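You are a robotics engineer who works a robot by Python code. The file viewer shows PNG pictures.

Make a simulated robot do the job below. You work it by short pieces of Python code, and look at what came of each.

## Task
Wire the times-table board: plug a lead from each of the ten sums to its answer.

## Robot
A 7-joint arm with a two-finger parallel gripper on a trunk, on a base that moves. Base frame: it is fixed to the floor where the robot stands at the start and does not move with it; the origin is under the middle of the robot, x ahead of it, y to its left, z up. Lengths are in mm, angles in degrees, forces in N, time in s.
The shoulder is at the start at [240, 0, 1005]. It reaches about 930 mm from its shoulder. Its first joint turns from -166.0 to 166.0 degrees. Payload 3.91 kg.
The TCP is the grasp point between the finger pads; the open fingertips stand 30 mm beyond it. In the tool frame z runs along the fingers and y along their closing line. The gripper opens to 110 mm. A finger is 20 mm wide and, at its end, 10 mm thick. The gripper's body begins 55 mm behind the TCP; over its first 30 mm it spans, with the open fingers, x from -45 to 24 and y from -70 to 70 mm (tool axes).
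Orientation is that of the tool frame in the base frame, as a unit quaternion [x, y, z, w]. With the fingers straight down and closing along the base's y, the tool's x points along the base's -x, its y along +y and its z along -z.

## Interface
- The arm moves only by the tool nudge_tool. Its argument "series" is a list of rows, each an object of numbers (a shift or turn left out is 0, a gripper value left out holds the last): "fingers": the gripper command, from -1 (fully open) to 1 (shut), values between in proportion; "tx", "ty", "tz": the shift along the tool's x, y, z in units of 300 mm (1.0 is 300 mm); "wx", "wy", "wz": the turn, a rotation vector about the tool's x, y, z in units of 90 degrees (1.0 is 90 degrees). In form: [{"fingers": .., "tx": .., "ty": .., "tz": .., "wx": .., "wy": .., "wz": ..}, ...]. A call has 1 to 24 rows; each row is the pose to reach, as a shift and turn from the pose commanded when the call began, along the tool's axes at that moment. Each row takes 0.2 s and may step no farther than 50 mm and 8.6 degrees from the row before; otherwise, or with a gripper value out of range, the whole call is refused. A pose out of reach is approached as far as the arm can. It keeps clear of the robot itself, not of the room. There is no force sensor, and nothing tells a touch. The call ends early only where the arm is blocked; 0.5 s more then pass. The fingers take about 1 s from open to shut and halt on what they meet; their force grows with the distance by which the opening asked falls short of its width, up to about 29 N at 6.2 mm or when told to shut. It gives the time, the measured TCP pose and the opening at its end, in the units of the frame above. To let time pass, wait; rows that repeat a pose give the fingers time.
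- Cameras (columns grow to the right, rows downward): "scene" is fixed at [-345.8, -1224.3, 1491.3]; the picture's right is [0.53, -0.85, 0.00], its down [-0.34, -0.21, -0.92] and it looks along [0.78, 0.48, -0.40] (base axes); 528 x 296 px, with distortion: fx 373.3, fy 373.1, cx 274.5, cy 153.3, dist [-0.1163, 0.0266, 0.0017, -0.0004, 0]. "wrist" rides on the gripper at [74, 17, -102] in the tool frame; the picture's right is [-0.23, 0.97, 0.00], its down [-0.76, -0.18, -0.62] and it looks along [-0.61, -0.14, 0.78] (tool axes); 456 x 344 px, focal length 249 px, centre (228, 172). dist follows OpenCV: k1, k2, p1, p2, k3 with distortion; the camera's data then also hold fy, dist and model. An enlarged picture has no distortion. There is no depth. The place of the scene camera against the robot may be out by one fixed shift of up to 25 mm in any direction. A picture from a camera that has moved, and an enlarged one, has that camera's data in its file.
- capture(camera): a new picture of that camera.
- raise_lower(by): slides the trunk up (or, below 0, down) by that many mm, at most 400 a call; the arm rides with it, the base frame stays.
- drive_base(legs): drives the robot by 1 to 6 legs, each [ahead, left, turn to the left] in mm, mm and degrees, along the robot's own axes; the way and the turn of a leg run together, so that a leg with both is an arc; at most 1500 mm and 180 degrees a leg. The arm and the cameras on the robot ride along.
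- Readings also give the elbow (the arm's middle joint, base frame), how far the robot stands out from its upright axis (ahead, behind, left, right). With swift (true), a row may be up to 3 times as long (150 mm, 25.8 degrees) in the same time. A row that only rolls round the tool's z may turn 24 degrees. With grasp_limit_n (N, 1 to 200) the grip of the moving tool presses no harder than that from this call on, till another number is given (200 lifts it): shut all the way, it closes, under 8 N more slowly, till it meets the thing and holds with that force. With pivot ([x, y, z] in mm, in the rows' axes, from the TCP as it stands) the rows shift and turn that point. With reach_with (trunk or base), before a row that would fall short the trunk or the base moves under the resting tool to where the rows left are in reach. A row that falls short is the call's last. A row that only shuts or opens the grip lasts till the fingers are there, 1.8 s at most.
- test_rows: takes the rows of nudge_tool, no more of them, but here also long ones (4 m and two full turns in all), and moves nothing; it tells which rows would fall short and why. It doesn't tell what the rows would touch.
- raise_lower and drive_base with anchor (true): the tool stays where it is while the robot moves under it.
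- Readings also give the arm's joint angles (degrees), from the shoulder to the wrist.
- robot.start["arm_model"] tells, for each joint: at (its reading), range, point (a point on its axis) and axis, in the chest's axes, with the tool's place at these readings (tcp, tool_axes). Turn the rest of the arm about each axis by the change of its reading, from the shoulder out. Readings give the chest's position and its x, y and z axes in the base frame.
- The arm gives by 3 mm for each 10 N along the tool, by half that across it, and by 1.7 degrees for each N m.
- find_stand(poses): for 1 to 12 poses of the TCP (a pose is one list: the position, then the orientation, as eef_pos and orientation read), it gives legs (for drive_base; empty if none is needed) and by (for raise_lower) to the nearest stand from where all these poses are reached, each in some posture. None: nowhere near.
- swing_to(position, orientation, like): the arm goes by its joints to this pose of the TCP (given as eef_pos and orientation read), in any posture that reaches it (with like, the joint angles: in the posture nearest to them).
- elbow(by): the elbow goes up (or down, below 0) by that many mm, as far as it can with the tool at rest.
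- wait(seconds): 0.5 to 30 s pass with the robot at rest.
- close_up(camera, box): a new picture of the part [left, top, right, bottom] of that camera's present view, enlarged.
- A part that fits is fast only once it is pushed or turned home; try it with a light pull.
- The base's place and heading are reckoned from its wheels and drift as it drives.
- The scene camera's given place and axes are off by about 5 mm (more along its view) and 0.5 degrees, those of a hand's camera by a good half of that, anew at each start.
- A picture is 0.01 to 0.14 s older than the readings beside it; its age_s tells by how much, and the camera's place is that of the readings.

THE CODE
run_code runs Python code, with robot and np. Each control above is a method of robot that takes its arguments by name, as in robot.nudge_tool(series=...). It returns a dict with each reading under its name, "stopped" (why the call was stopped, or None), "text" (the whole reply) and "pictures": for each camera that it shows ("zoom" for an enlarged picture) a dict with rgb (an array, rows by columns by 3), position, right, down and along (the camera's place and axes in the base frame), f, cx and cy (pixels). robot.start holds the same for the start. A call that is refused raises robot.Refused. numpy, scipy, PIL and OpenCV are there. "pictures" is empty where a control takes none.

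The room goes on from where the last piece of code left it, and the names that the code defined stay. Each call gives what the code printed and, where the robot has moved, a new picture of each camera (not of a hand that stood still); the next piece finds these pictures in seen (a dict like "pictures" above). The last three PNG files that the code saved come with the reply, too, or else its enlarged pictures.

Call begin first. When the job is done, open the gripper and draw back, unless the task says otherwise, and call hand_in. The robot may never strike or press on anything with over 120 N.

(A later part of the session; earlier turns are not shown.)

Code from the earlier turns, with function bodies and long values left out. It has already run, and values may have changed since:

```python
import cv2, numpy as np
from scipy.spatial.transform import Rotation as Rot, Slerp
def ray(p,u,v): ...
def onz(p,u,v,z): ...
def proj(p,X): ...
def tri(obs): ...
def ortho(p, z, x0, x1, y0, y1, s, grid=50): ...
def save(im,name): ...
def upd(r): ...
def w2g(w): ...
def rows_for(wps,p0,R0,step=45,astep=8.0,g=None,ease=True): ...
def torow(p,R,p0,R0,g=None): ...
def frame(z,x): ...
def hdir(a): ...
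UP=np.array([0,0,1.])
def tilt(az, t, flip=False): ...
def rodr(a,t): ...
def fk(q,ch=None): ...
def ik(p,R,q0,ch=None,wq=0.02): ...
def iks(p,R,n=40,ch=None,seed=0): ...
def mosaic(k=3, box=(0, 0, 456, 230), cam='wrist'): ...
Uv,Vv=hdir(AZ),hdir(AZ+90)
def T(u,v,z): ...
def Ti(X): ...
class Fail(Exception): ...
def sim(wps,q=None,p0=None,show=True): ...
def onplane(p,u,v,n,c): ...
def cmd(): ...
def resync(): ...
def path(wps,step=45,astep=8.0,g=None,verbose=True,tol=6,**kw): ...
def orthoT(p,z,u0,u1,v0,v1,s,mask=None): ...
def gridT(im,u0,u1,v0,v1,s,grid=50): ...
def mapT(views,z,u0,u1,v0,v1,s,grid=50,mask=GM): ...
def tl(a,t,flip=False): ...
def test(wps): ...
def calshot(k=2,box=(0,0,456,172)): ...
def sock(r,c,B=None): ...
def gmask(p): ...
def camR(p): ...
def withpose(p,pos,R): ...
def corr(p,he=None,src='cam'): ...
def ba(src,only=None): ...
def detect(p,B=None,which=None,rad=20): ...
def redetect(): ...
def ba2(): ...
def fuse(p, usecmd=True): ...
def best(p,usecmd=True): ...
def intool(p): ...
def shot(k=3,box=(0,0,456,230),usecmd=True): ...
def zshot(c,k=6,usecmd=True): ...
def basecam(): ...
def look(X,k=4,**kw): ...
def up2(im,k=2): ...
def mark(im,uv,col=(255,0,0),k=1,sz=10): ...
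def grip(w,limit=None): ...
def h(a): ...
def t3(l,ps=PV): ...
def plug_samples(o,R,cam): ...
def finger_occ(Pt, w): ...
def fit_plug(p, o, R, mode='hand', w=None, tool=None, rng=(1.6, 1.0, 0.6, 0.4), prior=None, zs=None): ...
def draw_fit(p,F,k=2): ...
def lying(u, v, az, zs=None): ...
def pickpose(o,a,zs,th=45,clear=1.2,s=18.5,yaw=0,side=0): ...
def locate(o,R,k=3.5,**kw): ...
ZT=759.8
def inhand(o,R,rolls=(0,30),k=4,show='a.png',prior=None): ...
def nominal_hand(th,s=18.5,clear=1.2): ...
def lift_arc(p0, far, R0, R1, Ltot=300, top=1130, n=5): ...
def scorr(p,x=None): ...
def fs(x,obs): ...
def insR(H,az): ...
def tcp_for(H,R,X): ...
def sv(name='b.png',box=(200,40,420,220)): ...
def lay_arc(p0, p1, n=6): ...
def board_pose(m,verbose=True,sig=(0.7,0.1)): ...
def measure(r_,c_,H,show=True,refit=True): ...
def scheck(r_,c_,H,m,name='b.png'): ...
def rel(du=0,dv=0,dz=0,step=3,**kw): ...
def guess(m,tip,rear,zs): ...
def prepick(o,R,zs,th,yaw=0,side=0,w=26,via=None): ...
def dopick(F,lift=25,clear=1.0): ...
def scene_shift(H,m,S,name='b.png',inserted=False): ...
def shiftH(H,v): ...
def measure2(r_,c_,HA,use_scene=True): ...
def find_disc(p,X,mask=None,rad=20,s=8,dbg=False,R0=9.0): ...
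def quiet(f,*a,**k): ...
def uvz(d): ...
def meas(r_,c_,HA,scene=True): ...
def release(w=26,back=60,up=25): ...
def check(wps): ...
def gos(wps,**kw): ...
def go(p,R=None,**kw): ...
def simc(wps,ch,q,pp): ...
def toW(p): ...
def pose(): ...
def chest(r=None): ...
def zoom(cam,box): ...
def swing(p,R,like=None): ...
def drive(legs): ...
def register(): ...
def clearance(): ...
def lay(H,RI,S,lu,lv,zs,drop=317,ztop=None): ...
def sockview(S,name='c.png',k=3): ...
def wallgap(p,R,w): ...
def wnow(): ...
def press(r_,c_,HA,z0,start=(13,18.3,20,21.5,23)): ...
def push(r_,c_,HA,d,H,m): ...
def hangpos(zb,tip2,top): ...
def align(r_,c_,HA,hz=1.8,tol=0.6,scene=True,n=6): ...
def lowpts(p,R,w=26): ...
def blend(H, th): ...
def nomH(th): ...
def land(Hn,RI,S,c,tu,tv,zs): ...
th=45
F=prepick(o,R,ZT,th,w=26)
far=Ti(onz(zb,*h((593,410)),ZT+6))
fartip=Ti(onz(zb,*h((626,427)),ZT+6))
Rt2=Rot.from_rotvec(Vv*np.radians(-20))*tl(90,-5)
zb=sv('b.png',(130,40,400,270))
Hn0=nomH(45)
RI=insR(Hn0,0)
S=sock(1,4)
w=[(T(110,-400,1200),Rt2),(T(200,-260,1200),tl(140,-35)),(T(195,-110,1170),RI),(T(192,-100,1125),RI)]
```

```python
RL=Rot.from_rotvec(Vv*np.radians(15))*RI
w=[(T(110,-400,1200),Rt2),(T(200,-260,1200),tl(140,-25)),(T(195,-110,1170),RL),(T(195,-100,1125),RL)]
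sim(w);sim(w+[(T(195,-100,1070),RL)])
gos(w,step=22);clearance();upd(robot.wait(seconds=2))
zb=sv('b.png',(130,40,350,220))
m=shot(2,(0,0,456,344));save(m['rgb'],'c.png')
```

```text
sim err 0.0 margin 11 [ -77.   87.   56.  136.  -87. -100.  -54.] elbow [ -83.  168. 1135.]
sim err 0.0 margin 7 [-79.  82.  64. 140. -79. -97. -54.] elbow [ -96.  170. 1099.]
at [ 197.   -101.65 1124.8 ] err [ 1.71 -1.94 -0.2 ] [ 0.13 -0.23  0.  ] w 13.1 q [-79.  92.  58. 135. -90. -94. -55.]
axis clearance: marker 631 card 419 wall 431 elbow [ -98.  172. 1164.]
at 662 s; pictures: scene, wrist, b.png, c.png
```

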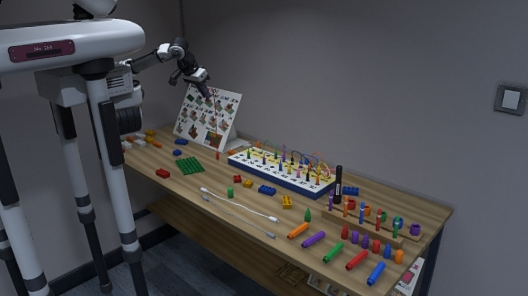

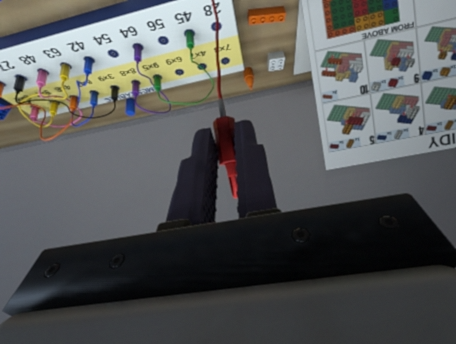

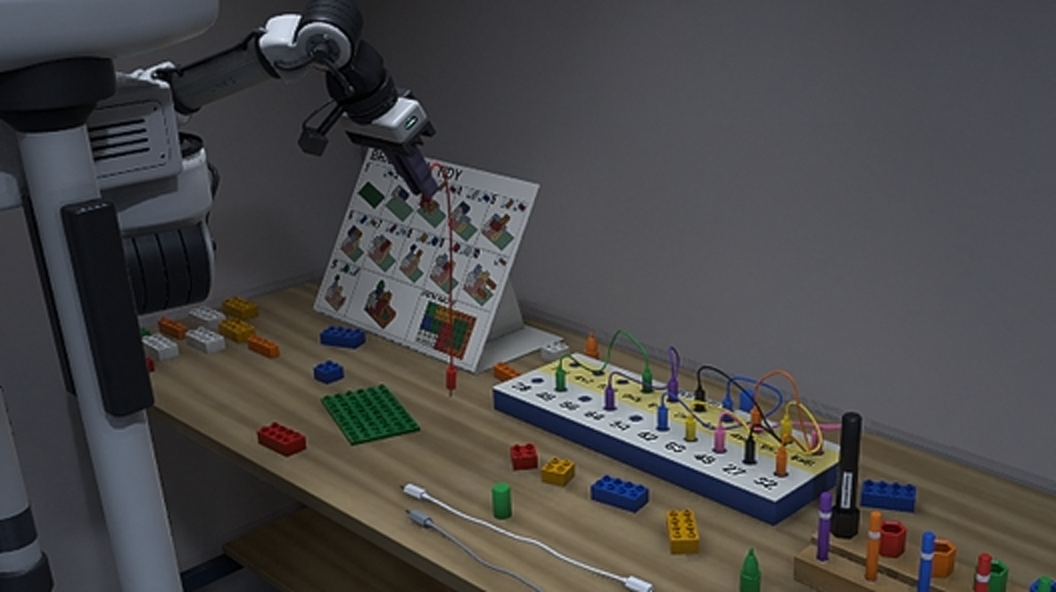

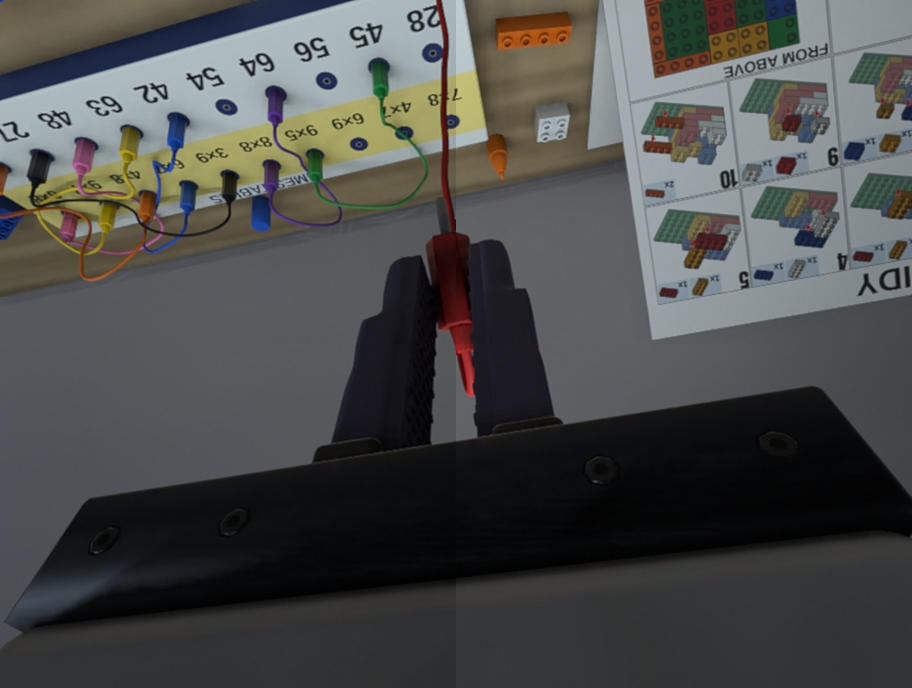

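```python
c=hangpos(zb,(450,398),219)
def land2(Hn,RL,RI,S,c,tu,tv,zs,dry=False,hov=22):
    drop=float(np.clip(cmd()[0][2]-c[2],285,335))-2
    t=Ti(cmd()[0]);lu,lv=t[0]+np.clip(tu-c[0],-25,25),t[1]+np.clip(tv-c[1],-25,25)
    p0=T(lu,lv,zs+drop);pend=tcp_for(Hn,RI,S+UP*hov);arc=lay_arc(p0,pend)
    sl=Slerp([0,1],Rot.concatenate([RL,RI]))
    w=[(p0,RL)]+[(p,sl(min(1,(i+1)/4))) for i,p in enumerate(arc)]
    print([Ti(p).round().tolist() for p,_ in w]);sim(w)
    if not check(w): raise Fail('lay')
    if dry: return
    go(T(lu,lv,t[2]),step=6,verbose=False);upd(robot.wait(seconds=1.5))
    gos(w[:1],step=12,verbose=False);gos(w[1:],step=20);clearance()
land2(Hn0,RL,RI,S,c,238,-100,ZT,dry=True,hov=40)
```

```text
hanging tip about [229. -94. 811.] drop 314
[[204.0, -106.0, 1071.0], [238.0, -154.0, 1060.0], [270.0, -198.0, 1039.0], [298.0, -238.0, 1008.0], [321.0, -270.0, 971.0], [337.0, -292.0, 928.0], [346.0, -304.0, 882.0]]
sim err 0.0 margin 9 [-43.  78. 100. 120. -30. -80. -83.] elbow [  89.   39. 1050.]
at 662 s; pictures: scene, wrist
```

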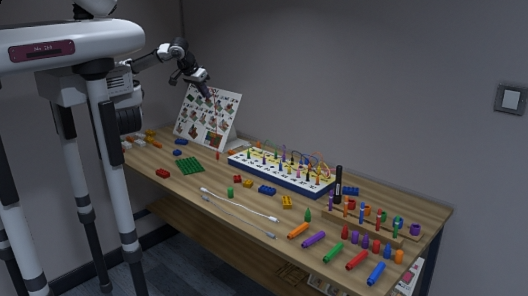

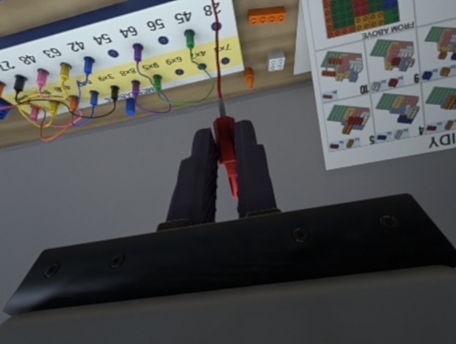

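```python
land2(Hn0,RL,RI,S,c,238,-100,ZT,hov=30)
zb=sv('b.png',(170,100,330,210));sockview(S)
```

```text
[[204.0, -106.0, 1071.0], [238.0, -154.0, 1059.0], [270.0, -198.0, 1037.0], [298.0, -238.0, 1005.0], [321.0, -270.0, 965.0], [337.0, -292.0, 920.0], [346.0, -304.0, 872.0]]
sim err 0.0 margin 9 [-43.  77. 101. 119. -29. -79. -83.] elbow [  88.   38. 1045.]
at [ 348.48 -304.79  873.1 ] err [ 2.55 -1.18  0.78] [ 0.04  0.16 -0.07] w 13.1 q [-42.  77. 101. 118. -29. -78. -83.]
axis clearance: marker 353 card 358 wall 290 elbow [  89.   36. 1049.]
at 670 s; pictures: scene, wrist, b.png, c.png
```

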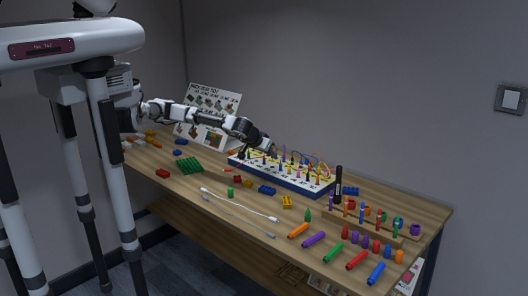

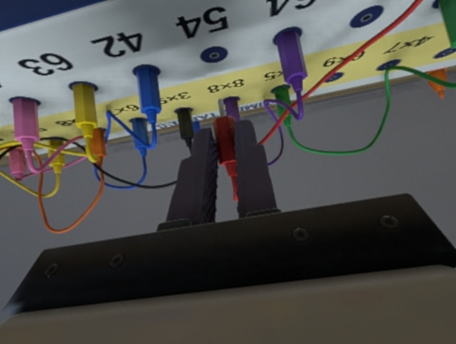

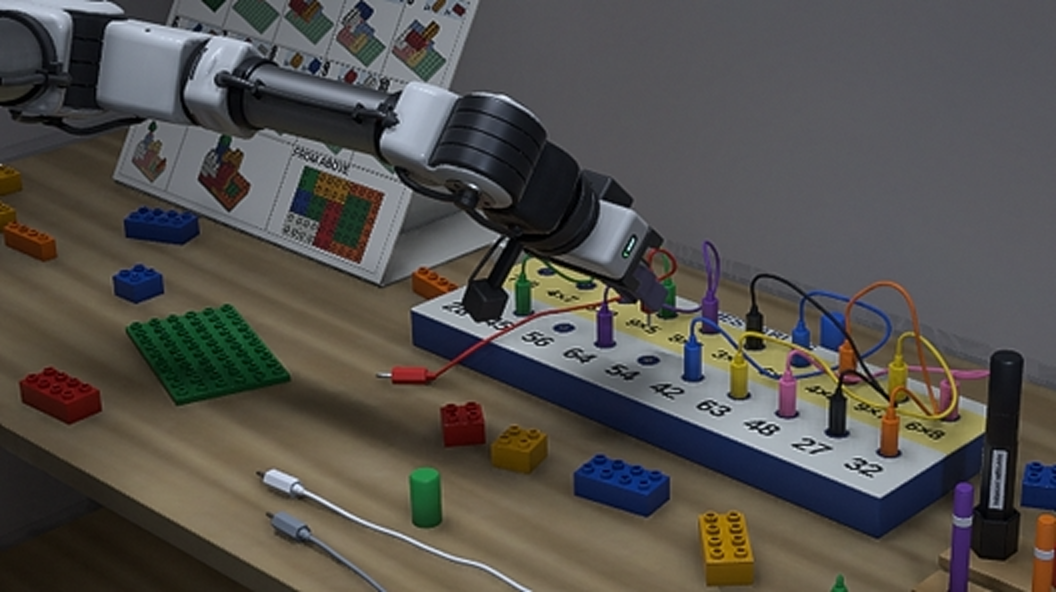

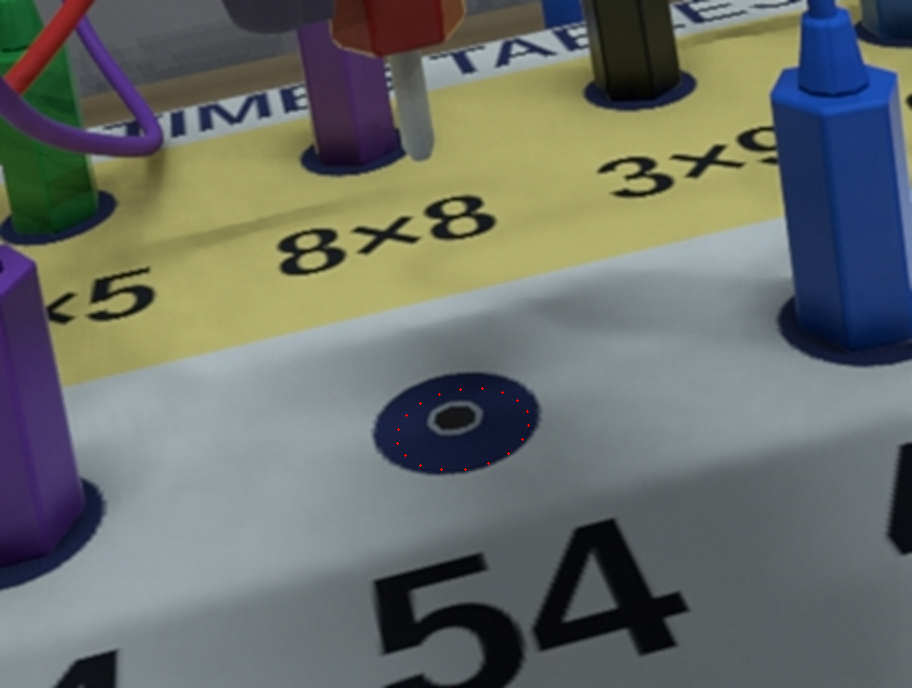

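```python
HA=inhand(*nominal_hand(th)); d,H2,m=align(1,4,HA); push(1,4,HA,d,H2,m)
sockview(S,'c.png')
release(back=65,up=40)
zb=sv('b.png',(190,115,330,205))
```

```text
hand: tip [17.69  0.31 49.76] pitch 47.4 side -0.1 roll0 0 x [ 0.51  0.35  0.57 -2.42  0.08 -3.29] score 0.84 64
  [-0.35 -1.09 29.76] | board fit n 1 | hand [17.92  0.35 49.23] 0.84 lean [-2.8 -0.1] target seen True | pin -0.5 60.0 body -0.0 31.0 -> along sight -0.73 | lag 0.3
  [-0.85 -0.26  5.37] | board fit n 6 | hand [17.8   0.26 49.57] 0.89 lean [-2.1 -0. ] target seen True | pin -0.3 60.0 body -0.2 32.0 -> along sight -0.44 | lag 0.9
  [-0.47  0.37  1.61] | board fit n 6 | hand [17.86  0.32 49.42] 0.9 lean [-1.4 -0. ] target seen True | pin -0.5 51.0 body 0.05 32.0 -> along sight -0.73 | lag 0.7
  [ 0.71 -0.09 -4.7 ] | board fit n 4 | hand [17.38  0.19 50.22] 0.75 lean [-0.8 -0.3] target seen True |  | lag 2.0
  [ 0.01  0.03 -9.1 ] | board fit n 4 | hand [17.88  0.29 49.58] 0.69 lean [-1.9 -0.1] target seen True |  | lag 4.5
  [ -0.38   0.13 -13.59] | board fit n 2 | hand [18.13  0.42 49.41] 0.45 lean [-2.1  0.2] target seen False |  | lag 5.3
  [  0.1    0.13 -14.15] | board fit n 2 | hand [17.81  0.39 49.69] 0.5 lean [-1.8  0.5] target seen False |  | lag 6.4
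  [  0.1   -0.06 -14.22] | board fit n 2 | hand [17.83  0.21 49.73] 0.47 lean [-1.7 -0.1] target seen False |  | lag 7.8
  [ -0.41   0.31 -14.02] | board fit n 2 | hand [18.06  0.64 49.42] 0.5 lean [-2.6  1. ] target seen False |  | lag -0.4
home depth -14.22 after pull -14.02 hand rose 0.33
width 25.9
at 681 s; pictures: scene, wrist, a.png, c.png, b.png
```

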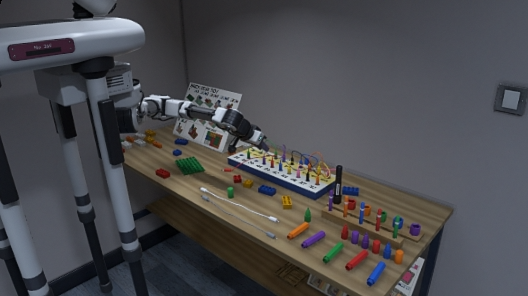

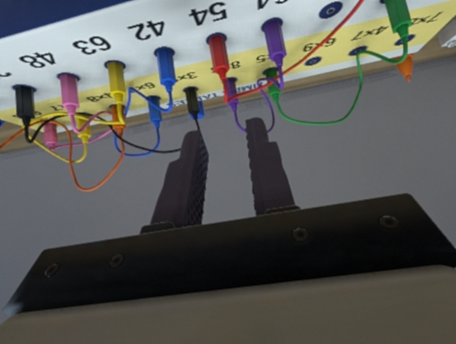

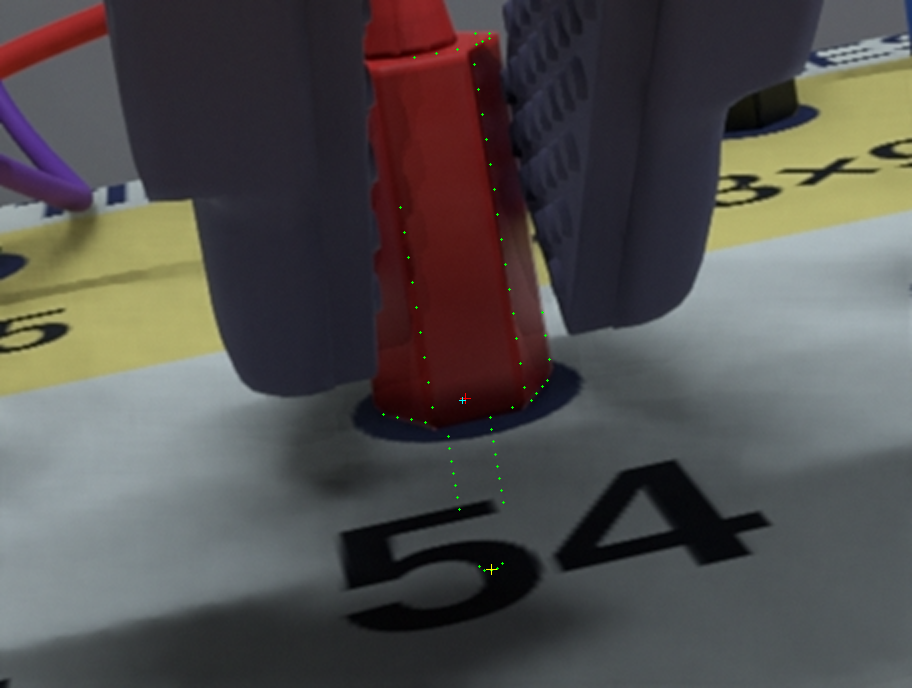

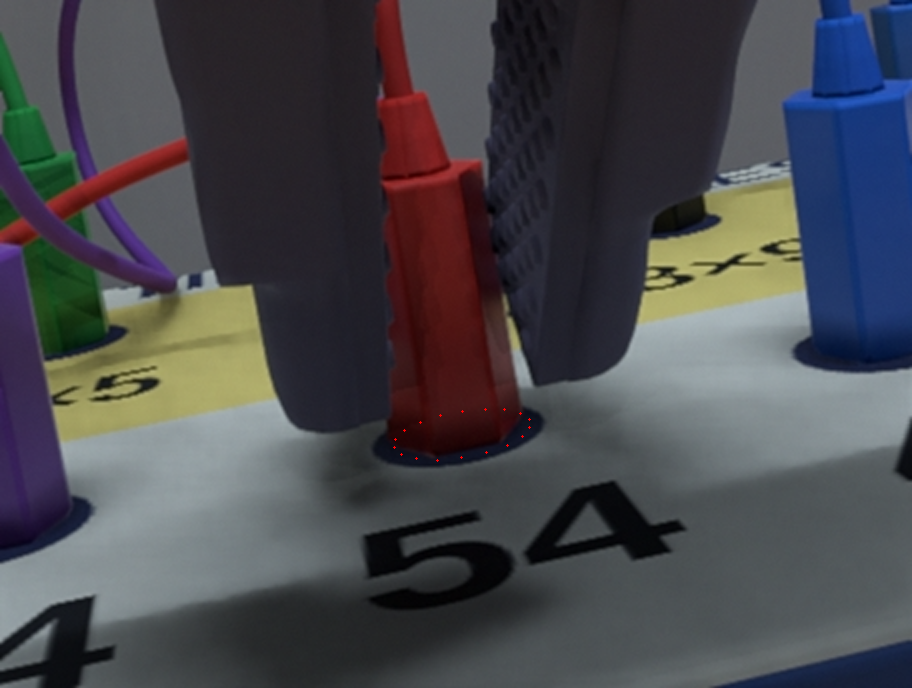

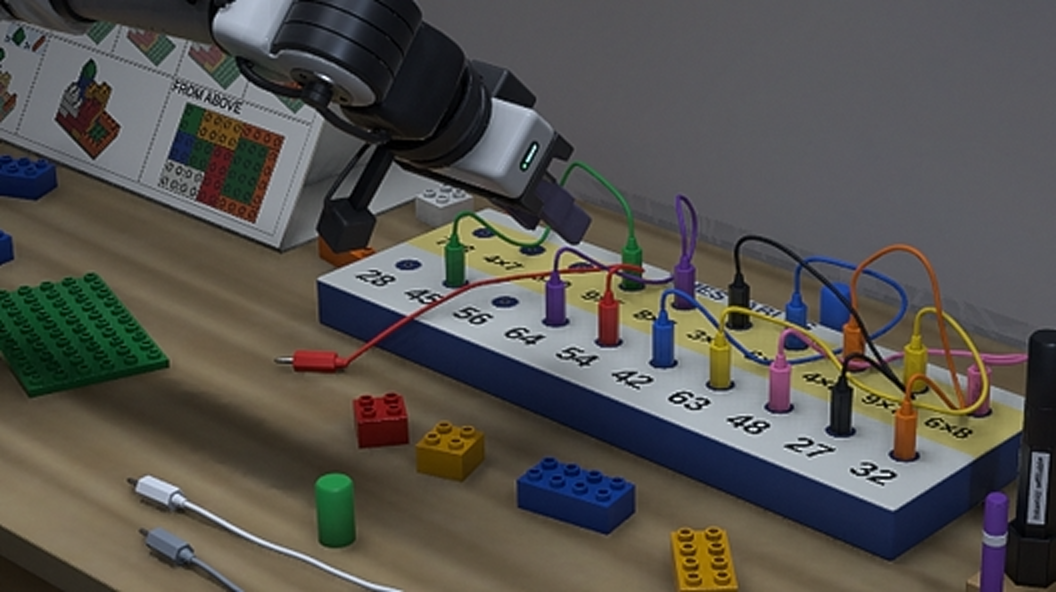

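```python
a=Ti(onz(zb,*h((276,361)),ZT+6));b=Ti(onz(zb,*h((347,362)),ZT+6));print(a,b,np.degrees(np.arctan2(a[1]-b[1],a[0]-b[0])))
p0,R0=cmd()
w=[(p0+UP*40,R0),(T(290,-230,990),tl(140,0)),(T(275,-180,910),tl(130,38))]
sim(w);gos(w,step=24);clearance()
m=shot(3);save(m['rgb'],'c.png')
```

```text
[ 247.97 -114.24  765.8 ] [ 277.92 -151.27  765.8 ] 128.9656676645893
sim err 0.0 margin 0 [ -33.   94.  103.   90.  -97. -115.   -6.] elbow [ 129.   -6. 1149.]
at [ 276.93 -180.74  911.8 ] err [ 1.79 -1.03  1.8 ] [-0.17  0.17  0.13] w 25.9 q [ -30.  102.  112.   90. -106. -106.   -4.]
axis clearance: marker 408 card 289 wall 242 elbow [ 132.  -24. 1199.]
at 684 s; pictures: scene, wrist, c.png
```

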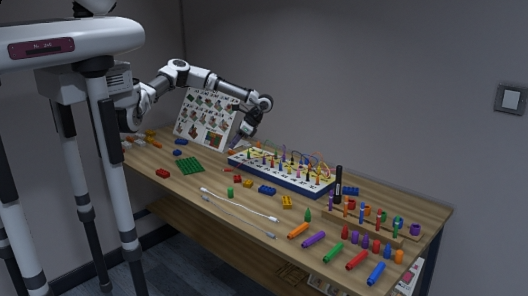

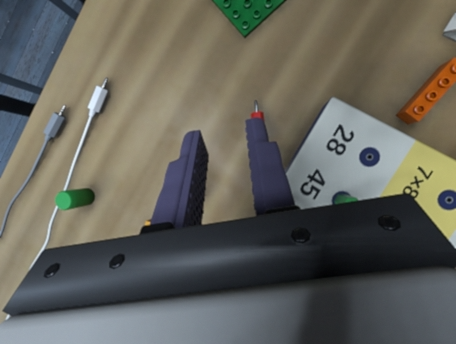

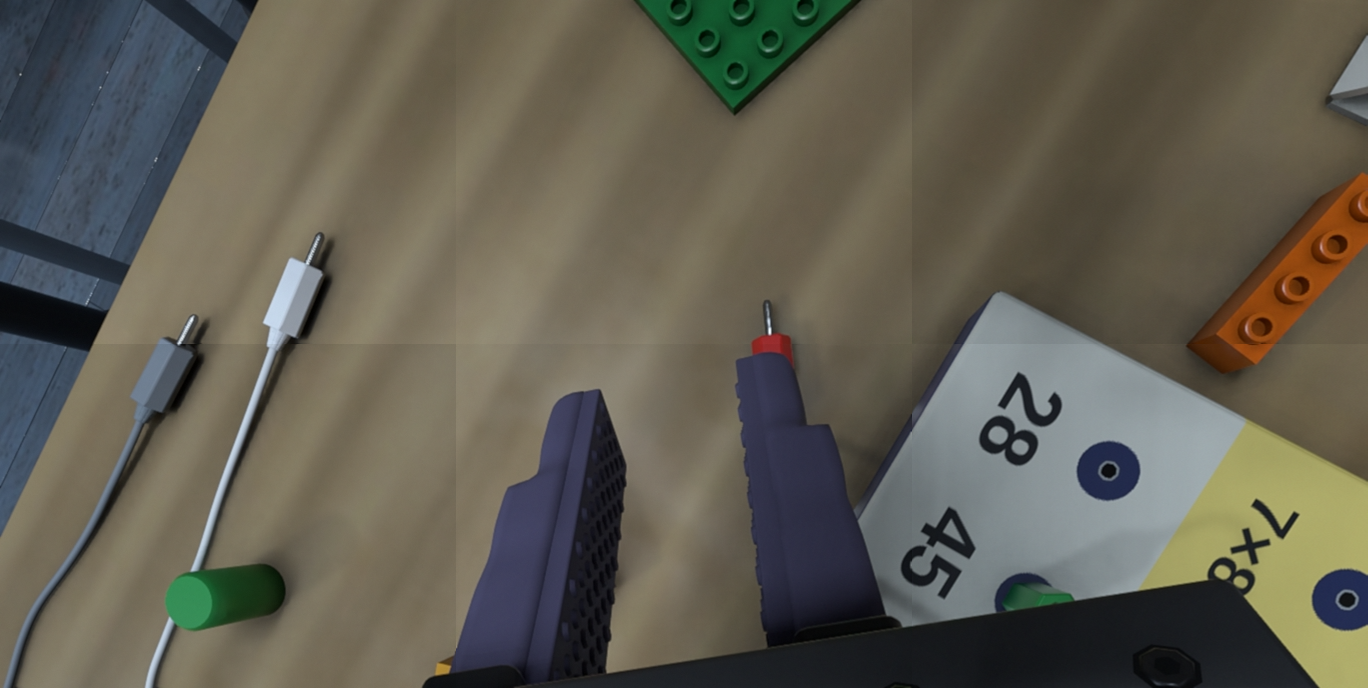

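```python
p0,R0=cmd();go(p0+R0.apply([0,24,0]),step=12)
m=shot(3);save(m['rgb'],'c.png')
```

```text
at [ 294.92 -166.45  912.  ] err [ 1.22 -2.1   2.  ] [-0.2   0.19  0.04] w 25.9 q [ -28.  104.  116.   86. -108. -104.    1.]
at 685 s; pictures: scene, wrist, c.png
```

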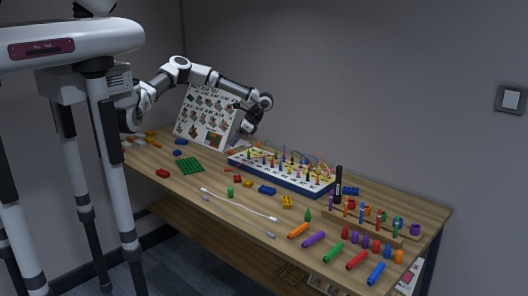

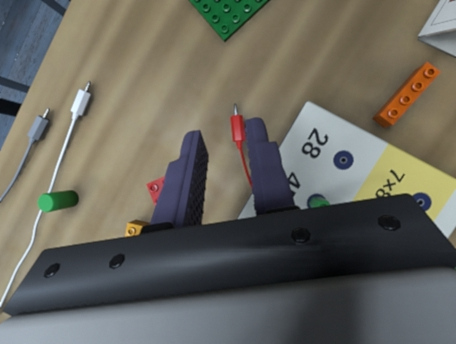

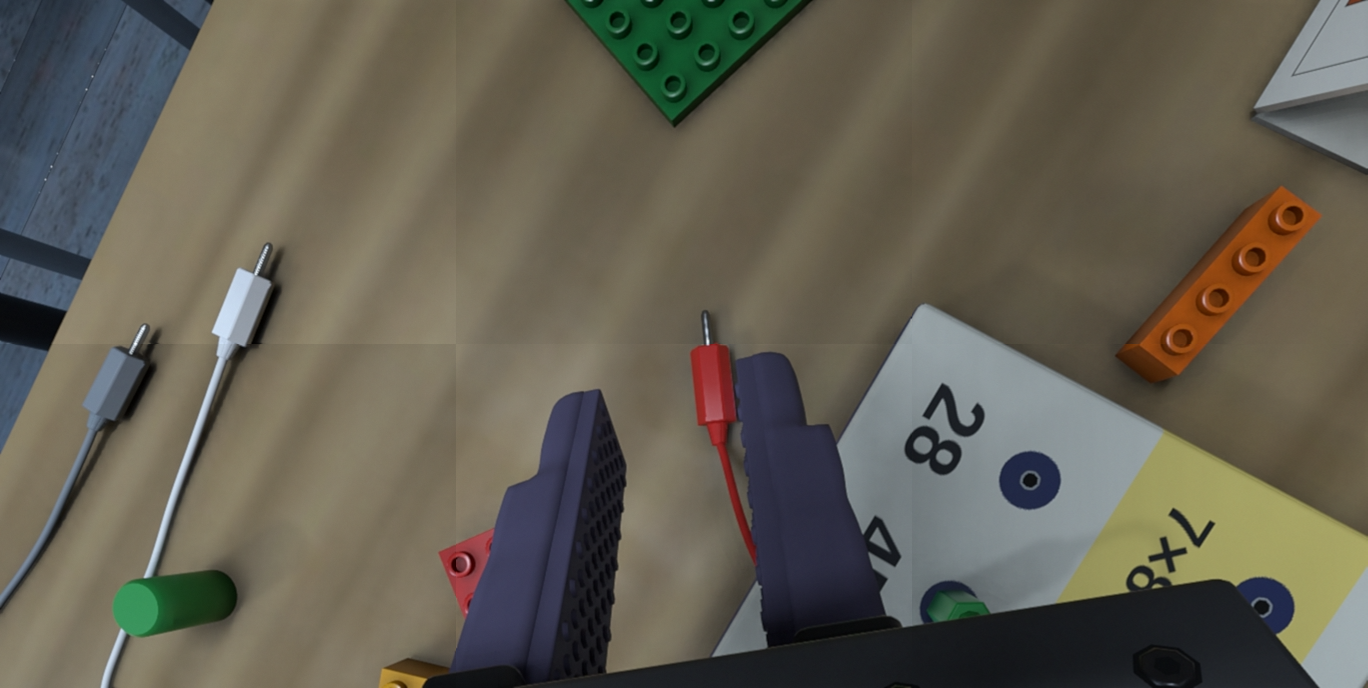

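```python
o,R=guess(m,(705,310),(719,445),ZT)
for th_ in (45,40,36):
  for yaw in (0,-12,-22):
    pp,RR=pickpose(o,R.apply([0,0,1]),ZT,th_,yaw=yaw)
    print(th_,yaw,Ti(pp).round(),end=' '); lowpts(pp,RR)
```

```text
guess [ 249.62 -111.23  766.04] 125.4 len 49.7
45 0 [ 277. -149.  789.] low body/box/finger points (u,v,z): [[261.0, -227.0, 813.0], [356.0, -160.0, 813.0], [306.0, -219.0, 799.0], [333.0, -200.0, 799.0], [258.0, -170.0, 781.0], [303.0, -138.0, 781.0], [243.0, -202.0, 844.0], [338.0, -135.0, 844.0]]
45 -12 [ 274. -151.  789.] low body/box/finger points (u,v,z): [[243.0, -224.0, 813.0], [349.0, -178.0, 813.0], [288.0, -225.0, 799.0], [319.0, -212.0, 799.0], [251.0, -167.0, 781.0], [302.0, -145.0, 781.0], [230.0, -195.0, 844.0], [337.0, -149.0, 844.0]]
45 -22 [ 272. -152.  789.] low body/box/finger points (u,v,z): [[228.0, -218.0, 813.0], [341.0, -191.0, 813.0], [273.0, -227.0, 799.0], [306.0, -219.0, 799.0], [247.0, -164.0, 781.0], [300.0, -151.0, 781.0], [221.0, -188.0, 844.0], [334.0, -161.0, 844.0]]
40 0 [ 275. -147.  790.] low body/box/finger points (u,v,z): [[258.0, -224.0, 818.0], [353.0, -156.0, 818.0], [304.0, -216.0, 807.0], [331.0, -197.0, 807.0], [257.0, -169.0, 782.0], [301.0, -137.0, 782.0], [239.0, -196.0, 847.0], [333.0, -129.0, 847.0]]
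40 -12 [ 273. -149.  790.] low body/box/finger points (u,v,z): [[241.0, -220.0, 818.0], [347.0, -173.0, 818.0], [286.0, -222.0, 807.0], [318.0, -208.0, 807.0], [251.0, -165.0, 782.0], [301.0, -144.0, 782.0], [227.0, -189.0, 847.0], [334.0, -143.0, 847.0]]
40 -22 [ 271. -149.  790.] low body/box/finger points (u,v,z): [[227.0, -214.0, 818.0], [340.0, -187.0, 818.0], [272.0, -224.0, 807.0], [305.0, -216.0, 807.0], [246.0, -162.0, 782.0], [300.0, -149.0, 782.0], [219.0, -181.0, 847.0], [332.0, -154.0, 847.0]]
36 0 [ 274. -146.  791.] low body/box/finger points (u,v,z): [[256.0, -220.0, 823.0], [351.0, -153.0, 823.0], [302.0, -213.0, 812.0], [329.0, -194.0, 812.0], [256.0, -167.0, 784.0], [301.0, -135.0, 784.0], [235.0, -191.0, 849.0], [330.0, -124.0, 849.0]]
36 -12 [ 272. -147.  791.] low body/box/finger points (u,v,z): [[239.0, -216.0, 823.0], [346.0, -170.0, 823.0], [285.0, -219.0, 812.0], [316.0, -205.0, 812.0], [250.0, -164.0, 784.0], [300.0, -142.0, 784.0], [225.0, -183.0, 849.0], [331.0, -137.0, 849.0]]
36 -22 [ 271. -147.  791.] low body/box/finger points (u,v,z): [[226.0, -209.0, 823.0], [339.0, -182.0, 823.0], [271.0, -220.0, 812.0], [304.0, -212.0, 812.0], [246.0, -160.0, 784.0], [299.0, -148.0, 784.0], [218.0, -175.0, 849.0], [331.0, -148.0, 849.0]]
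at 685 s; pictures: none, as the robot has not moved
```

```python
th=42
pp,RR=pickpose(o,R.apply([0,0,1]),ZT,th,yaw=-15);sim([(pp+UP*55,RR),(pp,RR)])
F=prepick(o,R,ZT,th,yaw=-15,w=26)
zb=sv('b.png',(190,115,330,205))
```

```text
sim err 0.0 margin 13 [-25.  96. 127.  91. -91. -95.   8.] elbow [ 146.  -43. 1153.]
plug tip [ 248.75 -112.09  765.98] az 125.8 x [-0.92 -0.68 -0.03 -0.13 -0.04  0.32] score 0.89 105
at 687 s; pictures: scene, wrist, a.png, b.png
```

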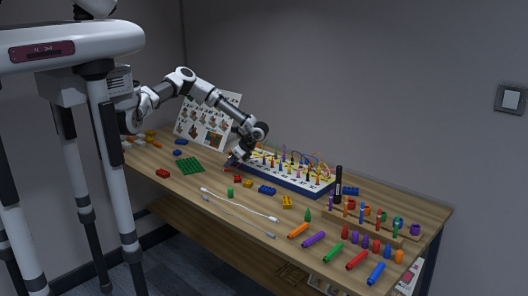

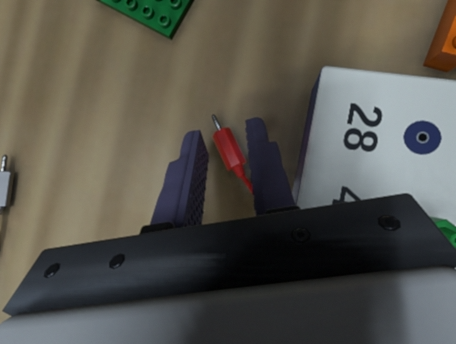

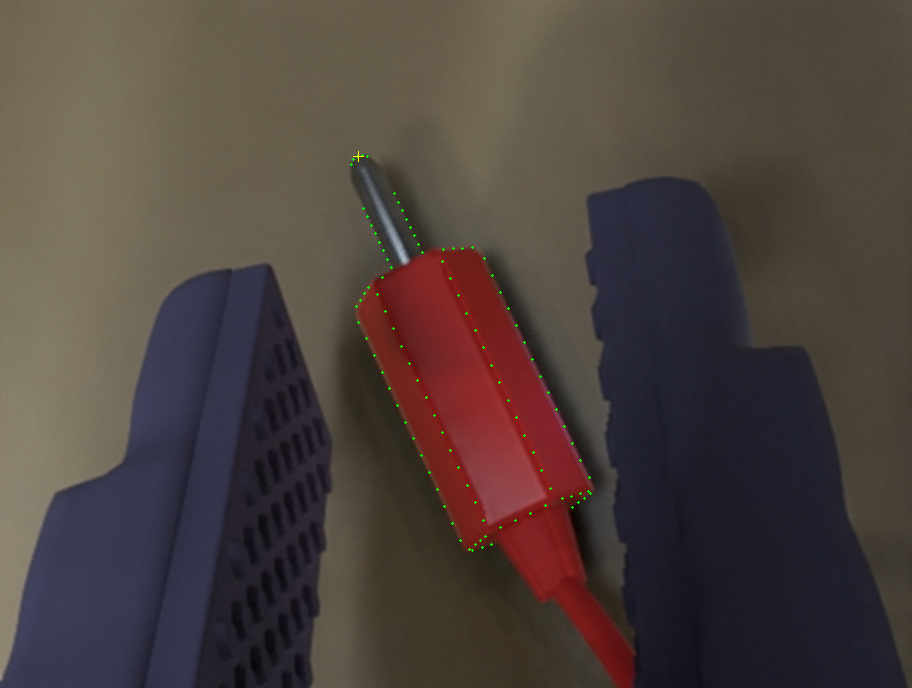

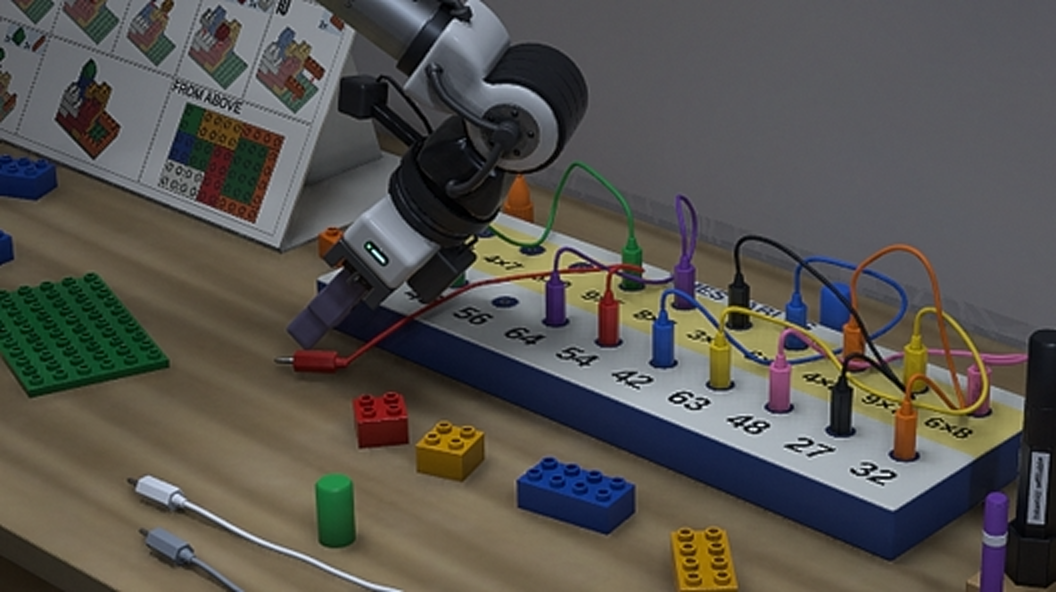

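```python
assert F['score']>0.6
H=dopick(F)
S=sock(0,2);RI=insR(blend(H,th),-90)
p0,R0=cmd();go(p0+UP*70+Uv*5-Vv*5,step=15)
zb=sv('b.png',(215,110,315,190))
```

```text
plug tip [ 249.01 -112.06  765.68] az 125.7 x [ 0.24 -0.02 -0.27 -0.   -0.23 -0.1 ] score 0.92 103
corner above surface 1.78 tip in tool [16.73 -8.97 48.23]
width 12.8
at [ 274.8  -149.99  813.8 ] err [ 2.5  -0.07 -0.93] [-0.02  0.16  0.02] w 12.8 q [-26. 100. 125.  93. -94. -97.   8.]
hand: tip [17.93  1.04 49.47] pitch 50.3 side 1.7 roll0 0 x [-0.18  0.62  1.69 -2.2  -1.75 -3.69] score 0.9 64
at [ 277.06 -156.62  885.6 ] err [-0.46 -1.25  0.87] [0.06 0.19 0.2 ] w 12.8 q [ -28.  106.  120.   96.  -98. -101.   10.]
at 692 s; pictures: scene, wrist, a.png, b.png
```

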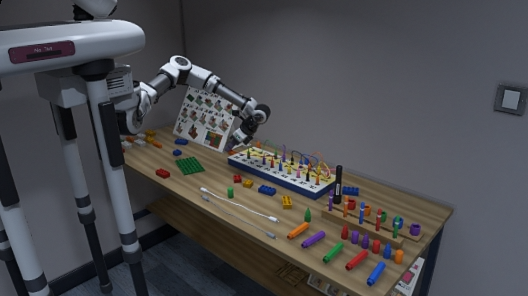

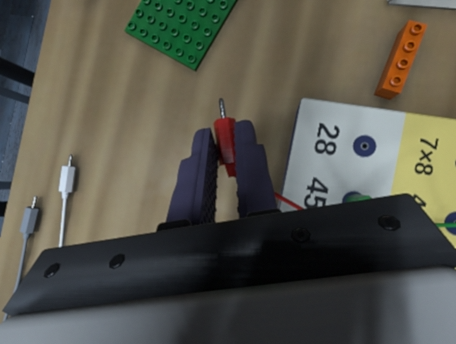

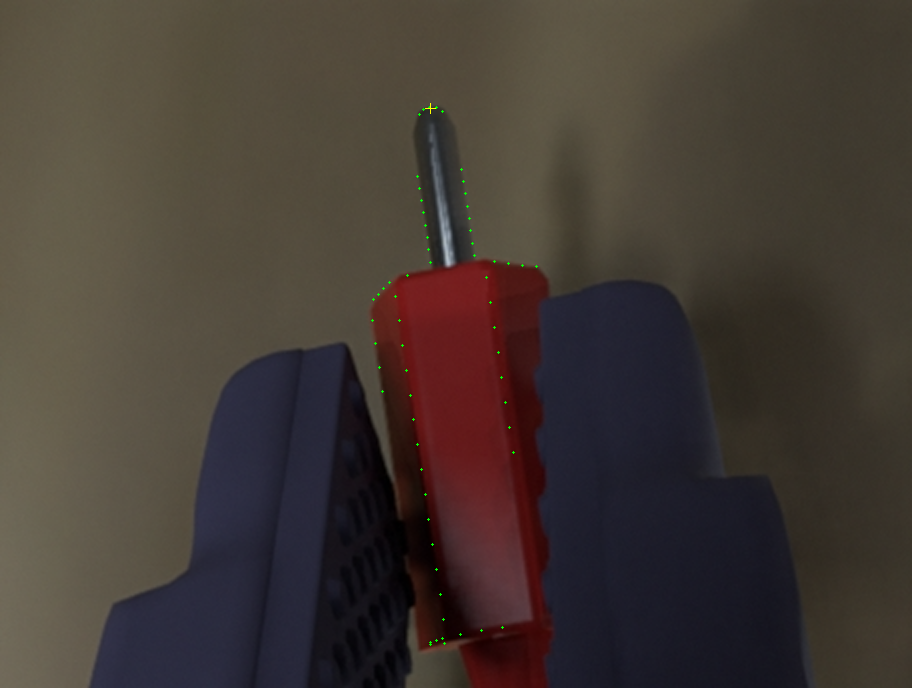

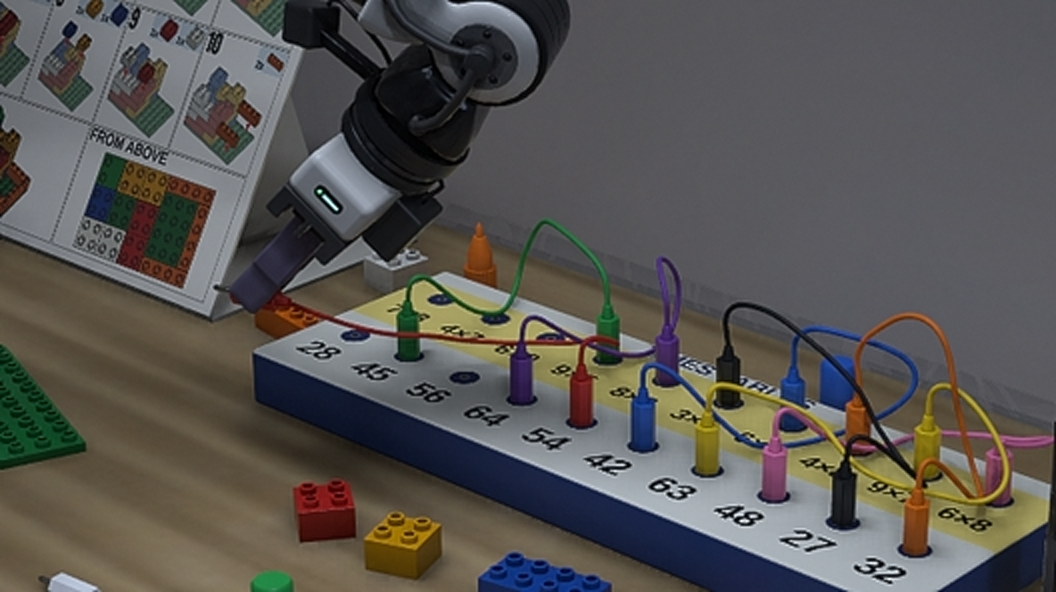

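```python
p0,R0=cmd();sl=Slerp([0,1],Rot.concatenate([R0,RI]))
pe=tcp_for(H,RI,S+UP*22)
w=[(T(305,-175,960),sl(0.15)),(T(370,-190,995),sl(0.6)),(T(430,-190,985),RI),(pe+UP*50,RI)]
sim(w);sim(w+[(pe-UP*40,RI)])
gos(w,step=20);clearance()
zb=sv('b.png',(215,100,325,190));sockview(S)
```

```text
sim err 0.0 margin 13 [ -42.   77.   82.   60. -122.  -79.   78.] elbow [  92.   36. 1054.]
sim err 0.0 margin 13 [ -39.   71.   84.   53. -120.  -76.   86.] elbow [  93.   15. 1014.]
at [ 446.41 -184.62  913.3 ] err [ 1.09  0.45 -0.12] [-0.07 -0.12  0.01] w 12.7 q [ -42.   77.   82.   60. -122.  -79.   78.]
axis clearance: marker 526 card 114 wall 153 elbow [  92.   37. 1054.]
at 696 s; pictures: scene, wrist, b.png, c.png
```

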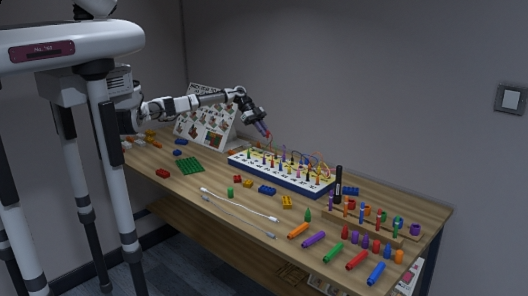

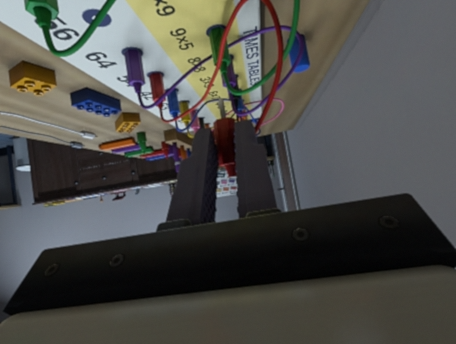

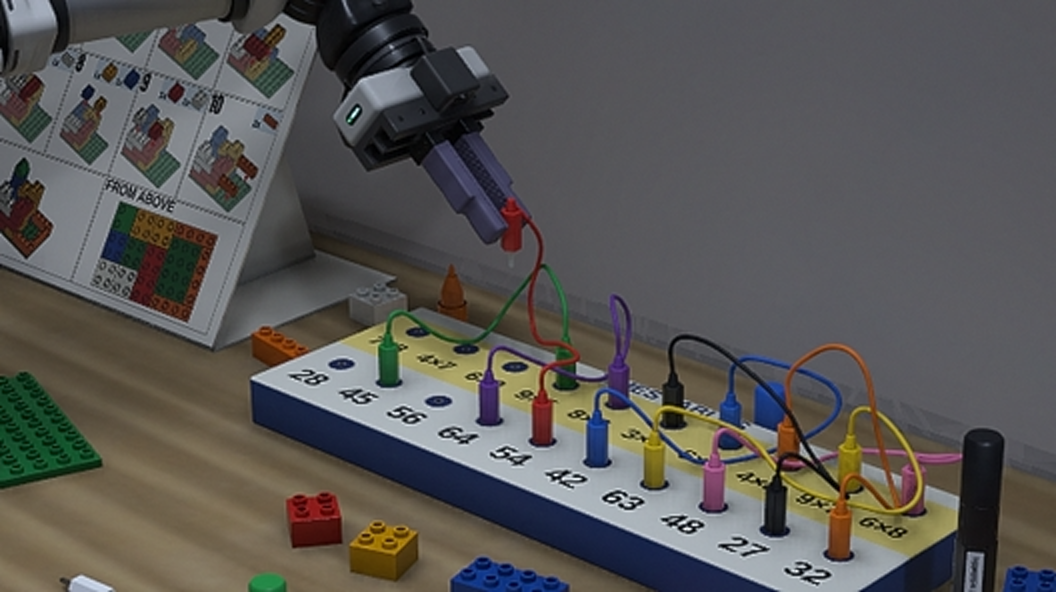

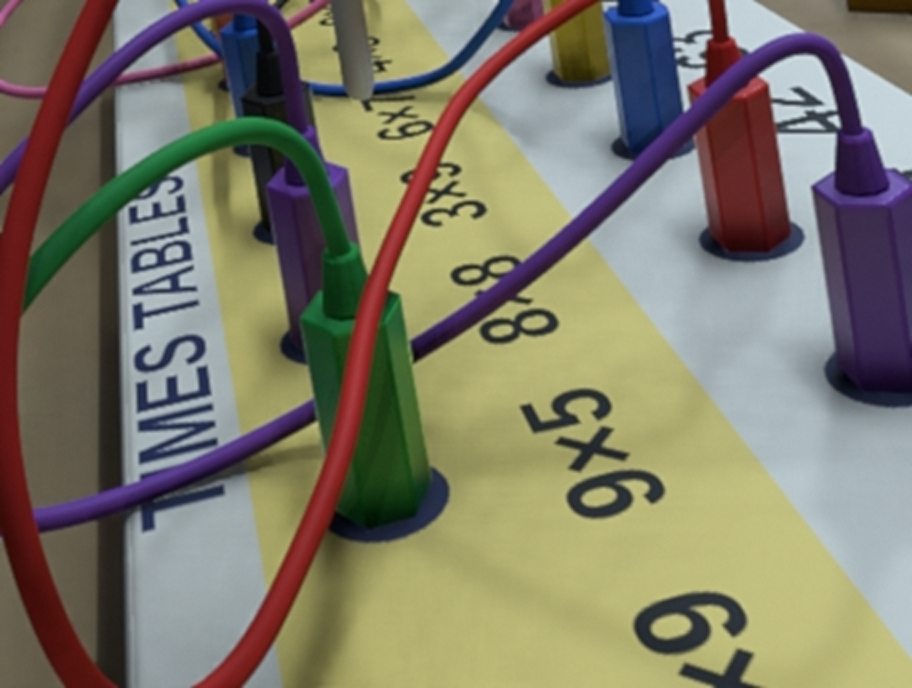

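```python
go(pe+UP*18,RI,step=10)
zb=sv('b.png',(235,120,305,180));sockview(S)
```

```text
at [ 445.62 -184.74  883.6 ] err [0.29 0.45 2.18] [ 0.   -0.11 -0.18] w 12.7 q [ -41.   75.   83.   58. -122.  -77.   81.]
at 697 s; pictures: scene, wrist, b.png, c.png
```

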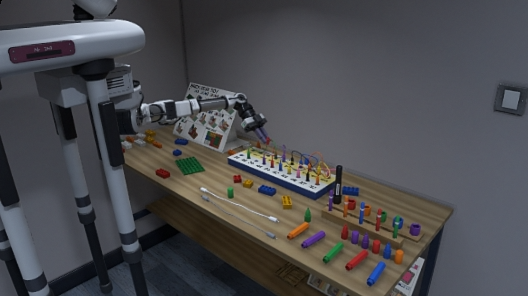

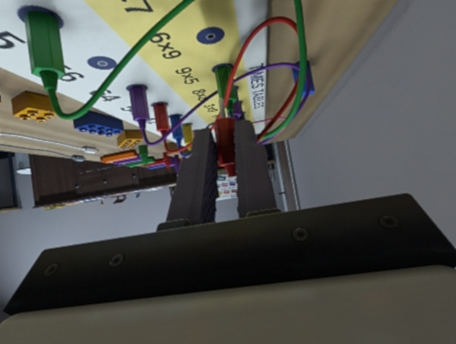

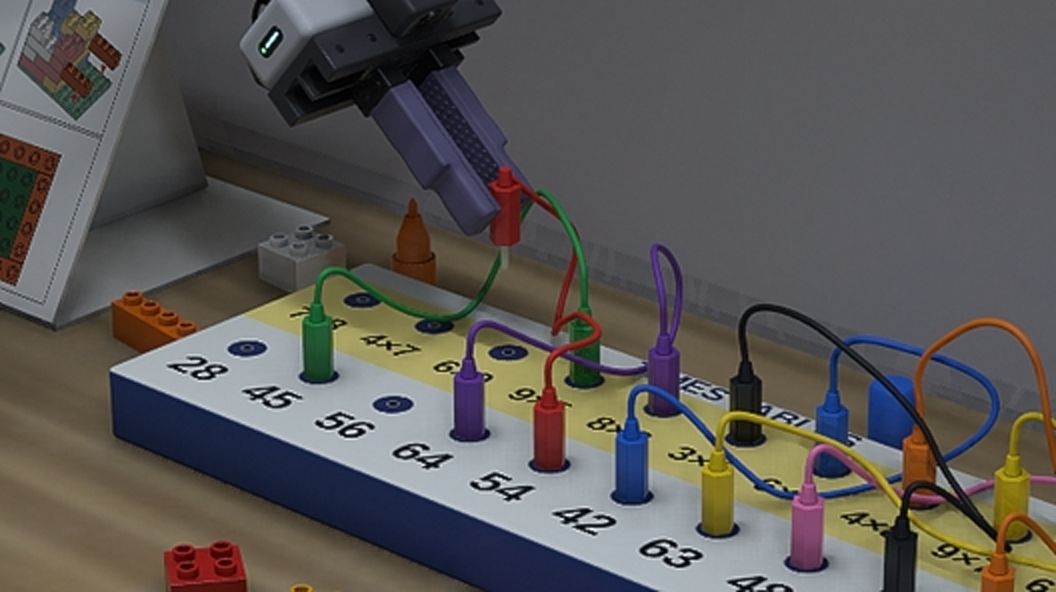

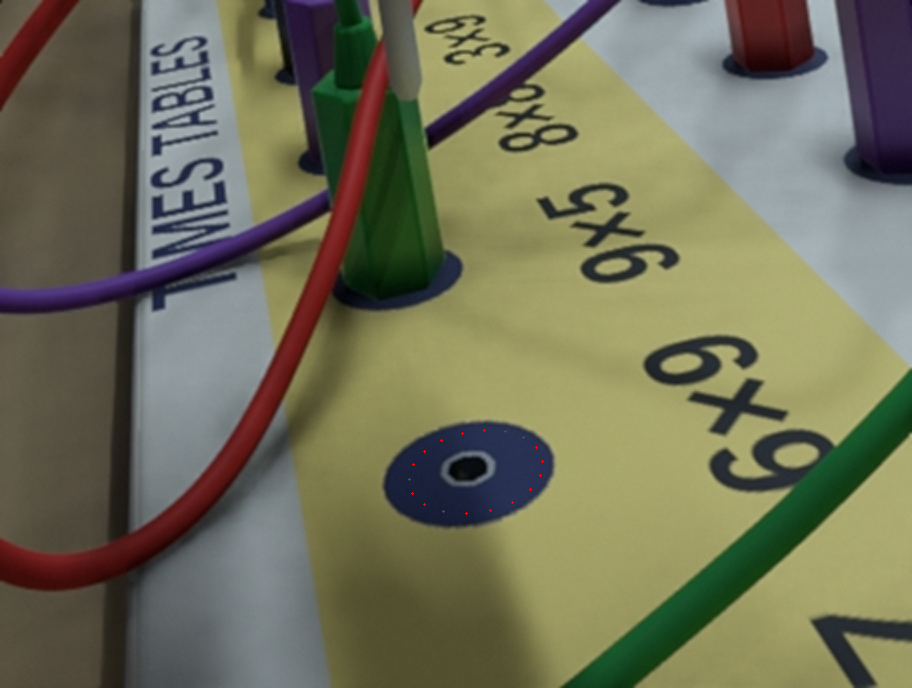

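```python
go(pe,RI,step=8)
HA=inhand(*nominal_hand(th)); d,H2,m=align(0,2,HA)
sockview(S,'c.png')
```

```text
at [ 446.49 -187.04  864.5 ] err [ 0.78 -1.95  1.08] [-0.03 -0.08 -0.11] w 12.7 q [ -41.   74.   83.   57. -121.  -77.   83.]
hand: tip [19.06  1.15 46.97] pitch 50.0 side 1.1 roll0 0 x [ 0.99  0.86 -0.86 -1.93 -1.19 -2.79] score 0.86 62
  [ 0.11  1.76 23.32] | board fit n 5 | hand [18.95  1.14 47.3 ] 0.87 lean [0.6 1.2] target seen True | pin 0.4 18.0 body 0.35 47.0 -> along sight 0.65 | lag 0.7
  [-0.31  0.09  5.04] | board fit n 4 | hand [18.91  1.05 47.21] 0.92 lean [0.1 0.6] target seen True | pin -0.05 16.0 body -0.1 27.0 -> along sight -0.08 | lag 0.6
  [-0.62 -0.13  1.34] | board fit n 3 | hand [18.76  0.99 47.47] 0.87 lean [0.  0.2] target seen True | pin 0.2 25.0 body 0.25 28.0 -> along sight 0.33 | lag 0.2
  [-0.6  -0.09  1.39] | board fit n 3 | hand [18.78  0.98 47.44] 0.86 lean [0.  0.3] target seen True | pin 0.25 24.0 body 0.25 28.0 -> along sight 0.41 | lag 0.3
  [-0.6   0.02  1.47] | board fit n 3 | hand [18.84  0.96 47.38] 0.9 lean [-0.1  0.5] target seen True | pin 0.4 24.0 body 0.35 26.0 -> along sight 0.57 | lag 0.4
at 701 s; pictures: scene, wrist, a.png, b.png, c.png
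```

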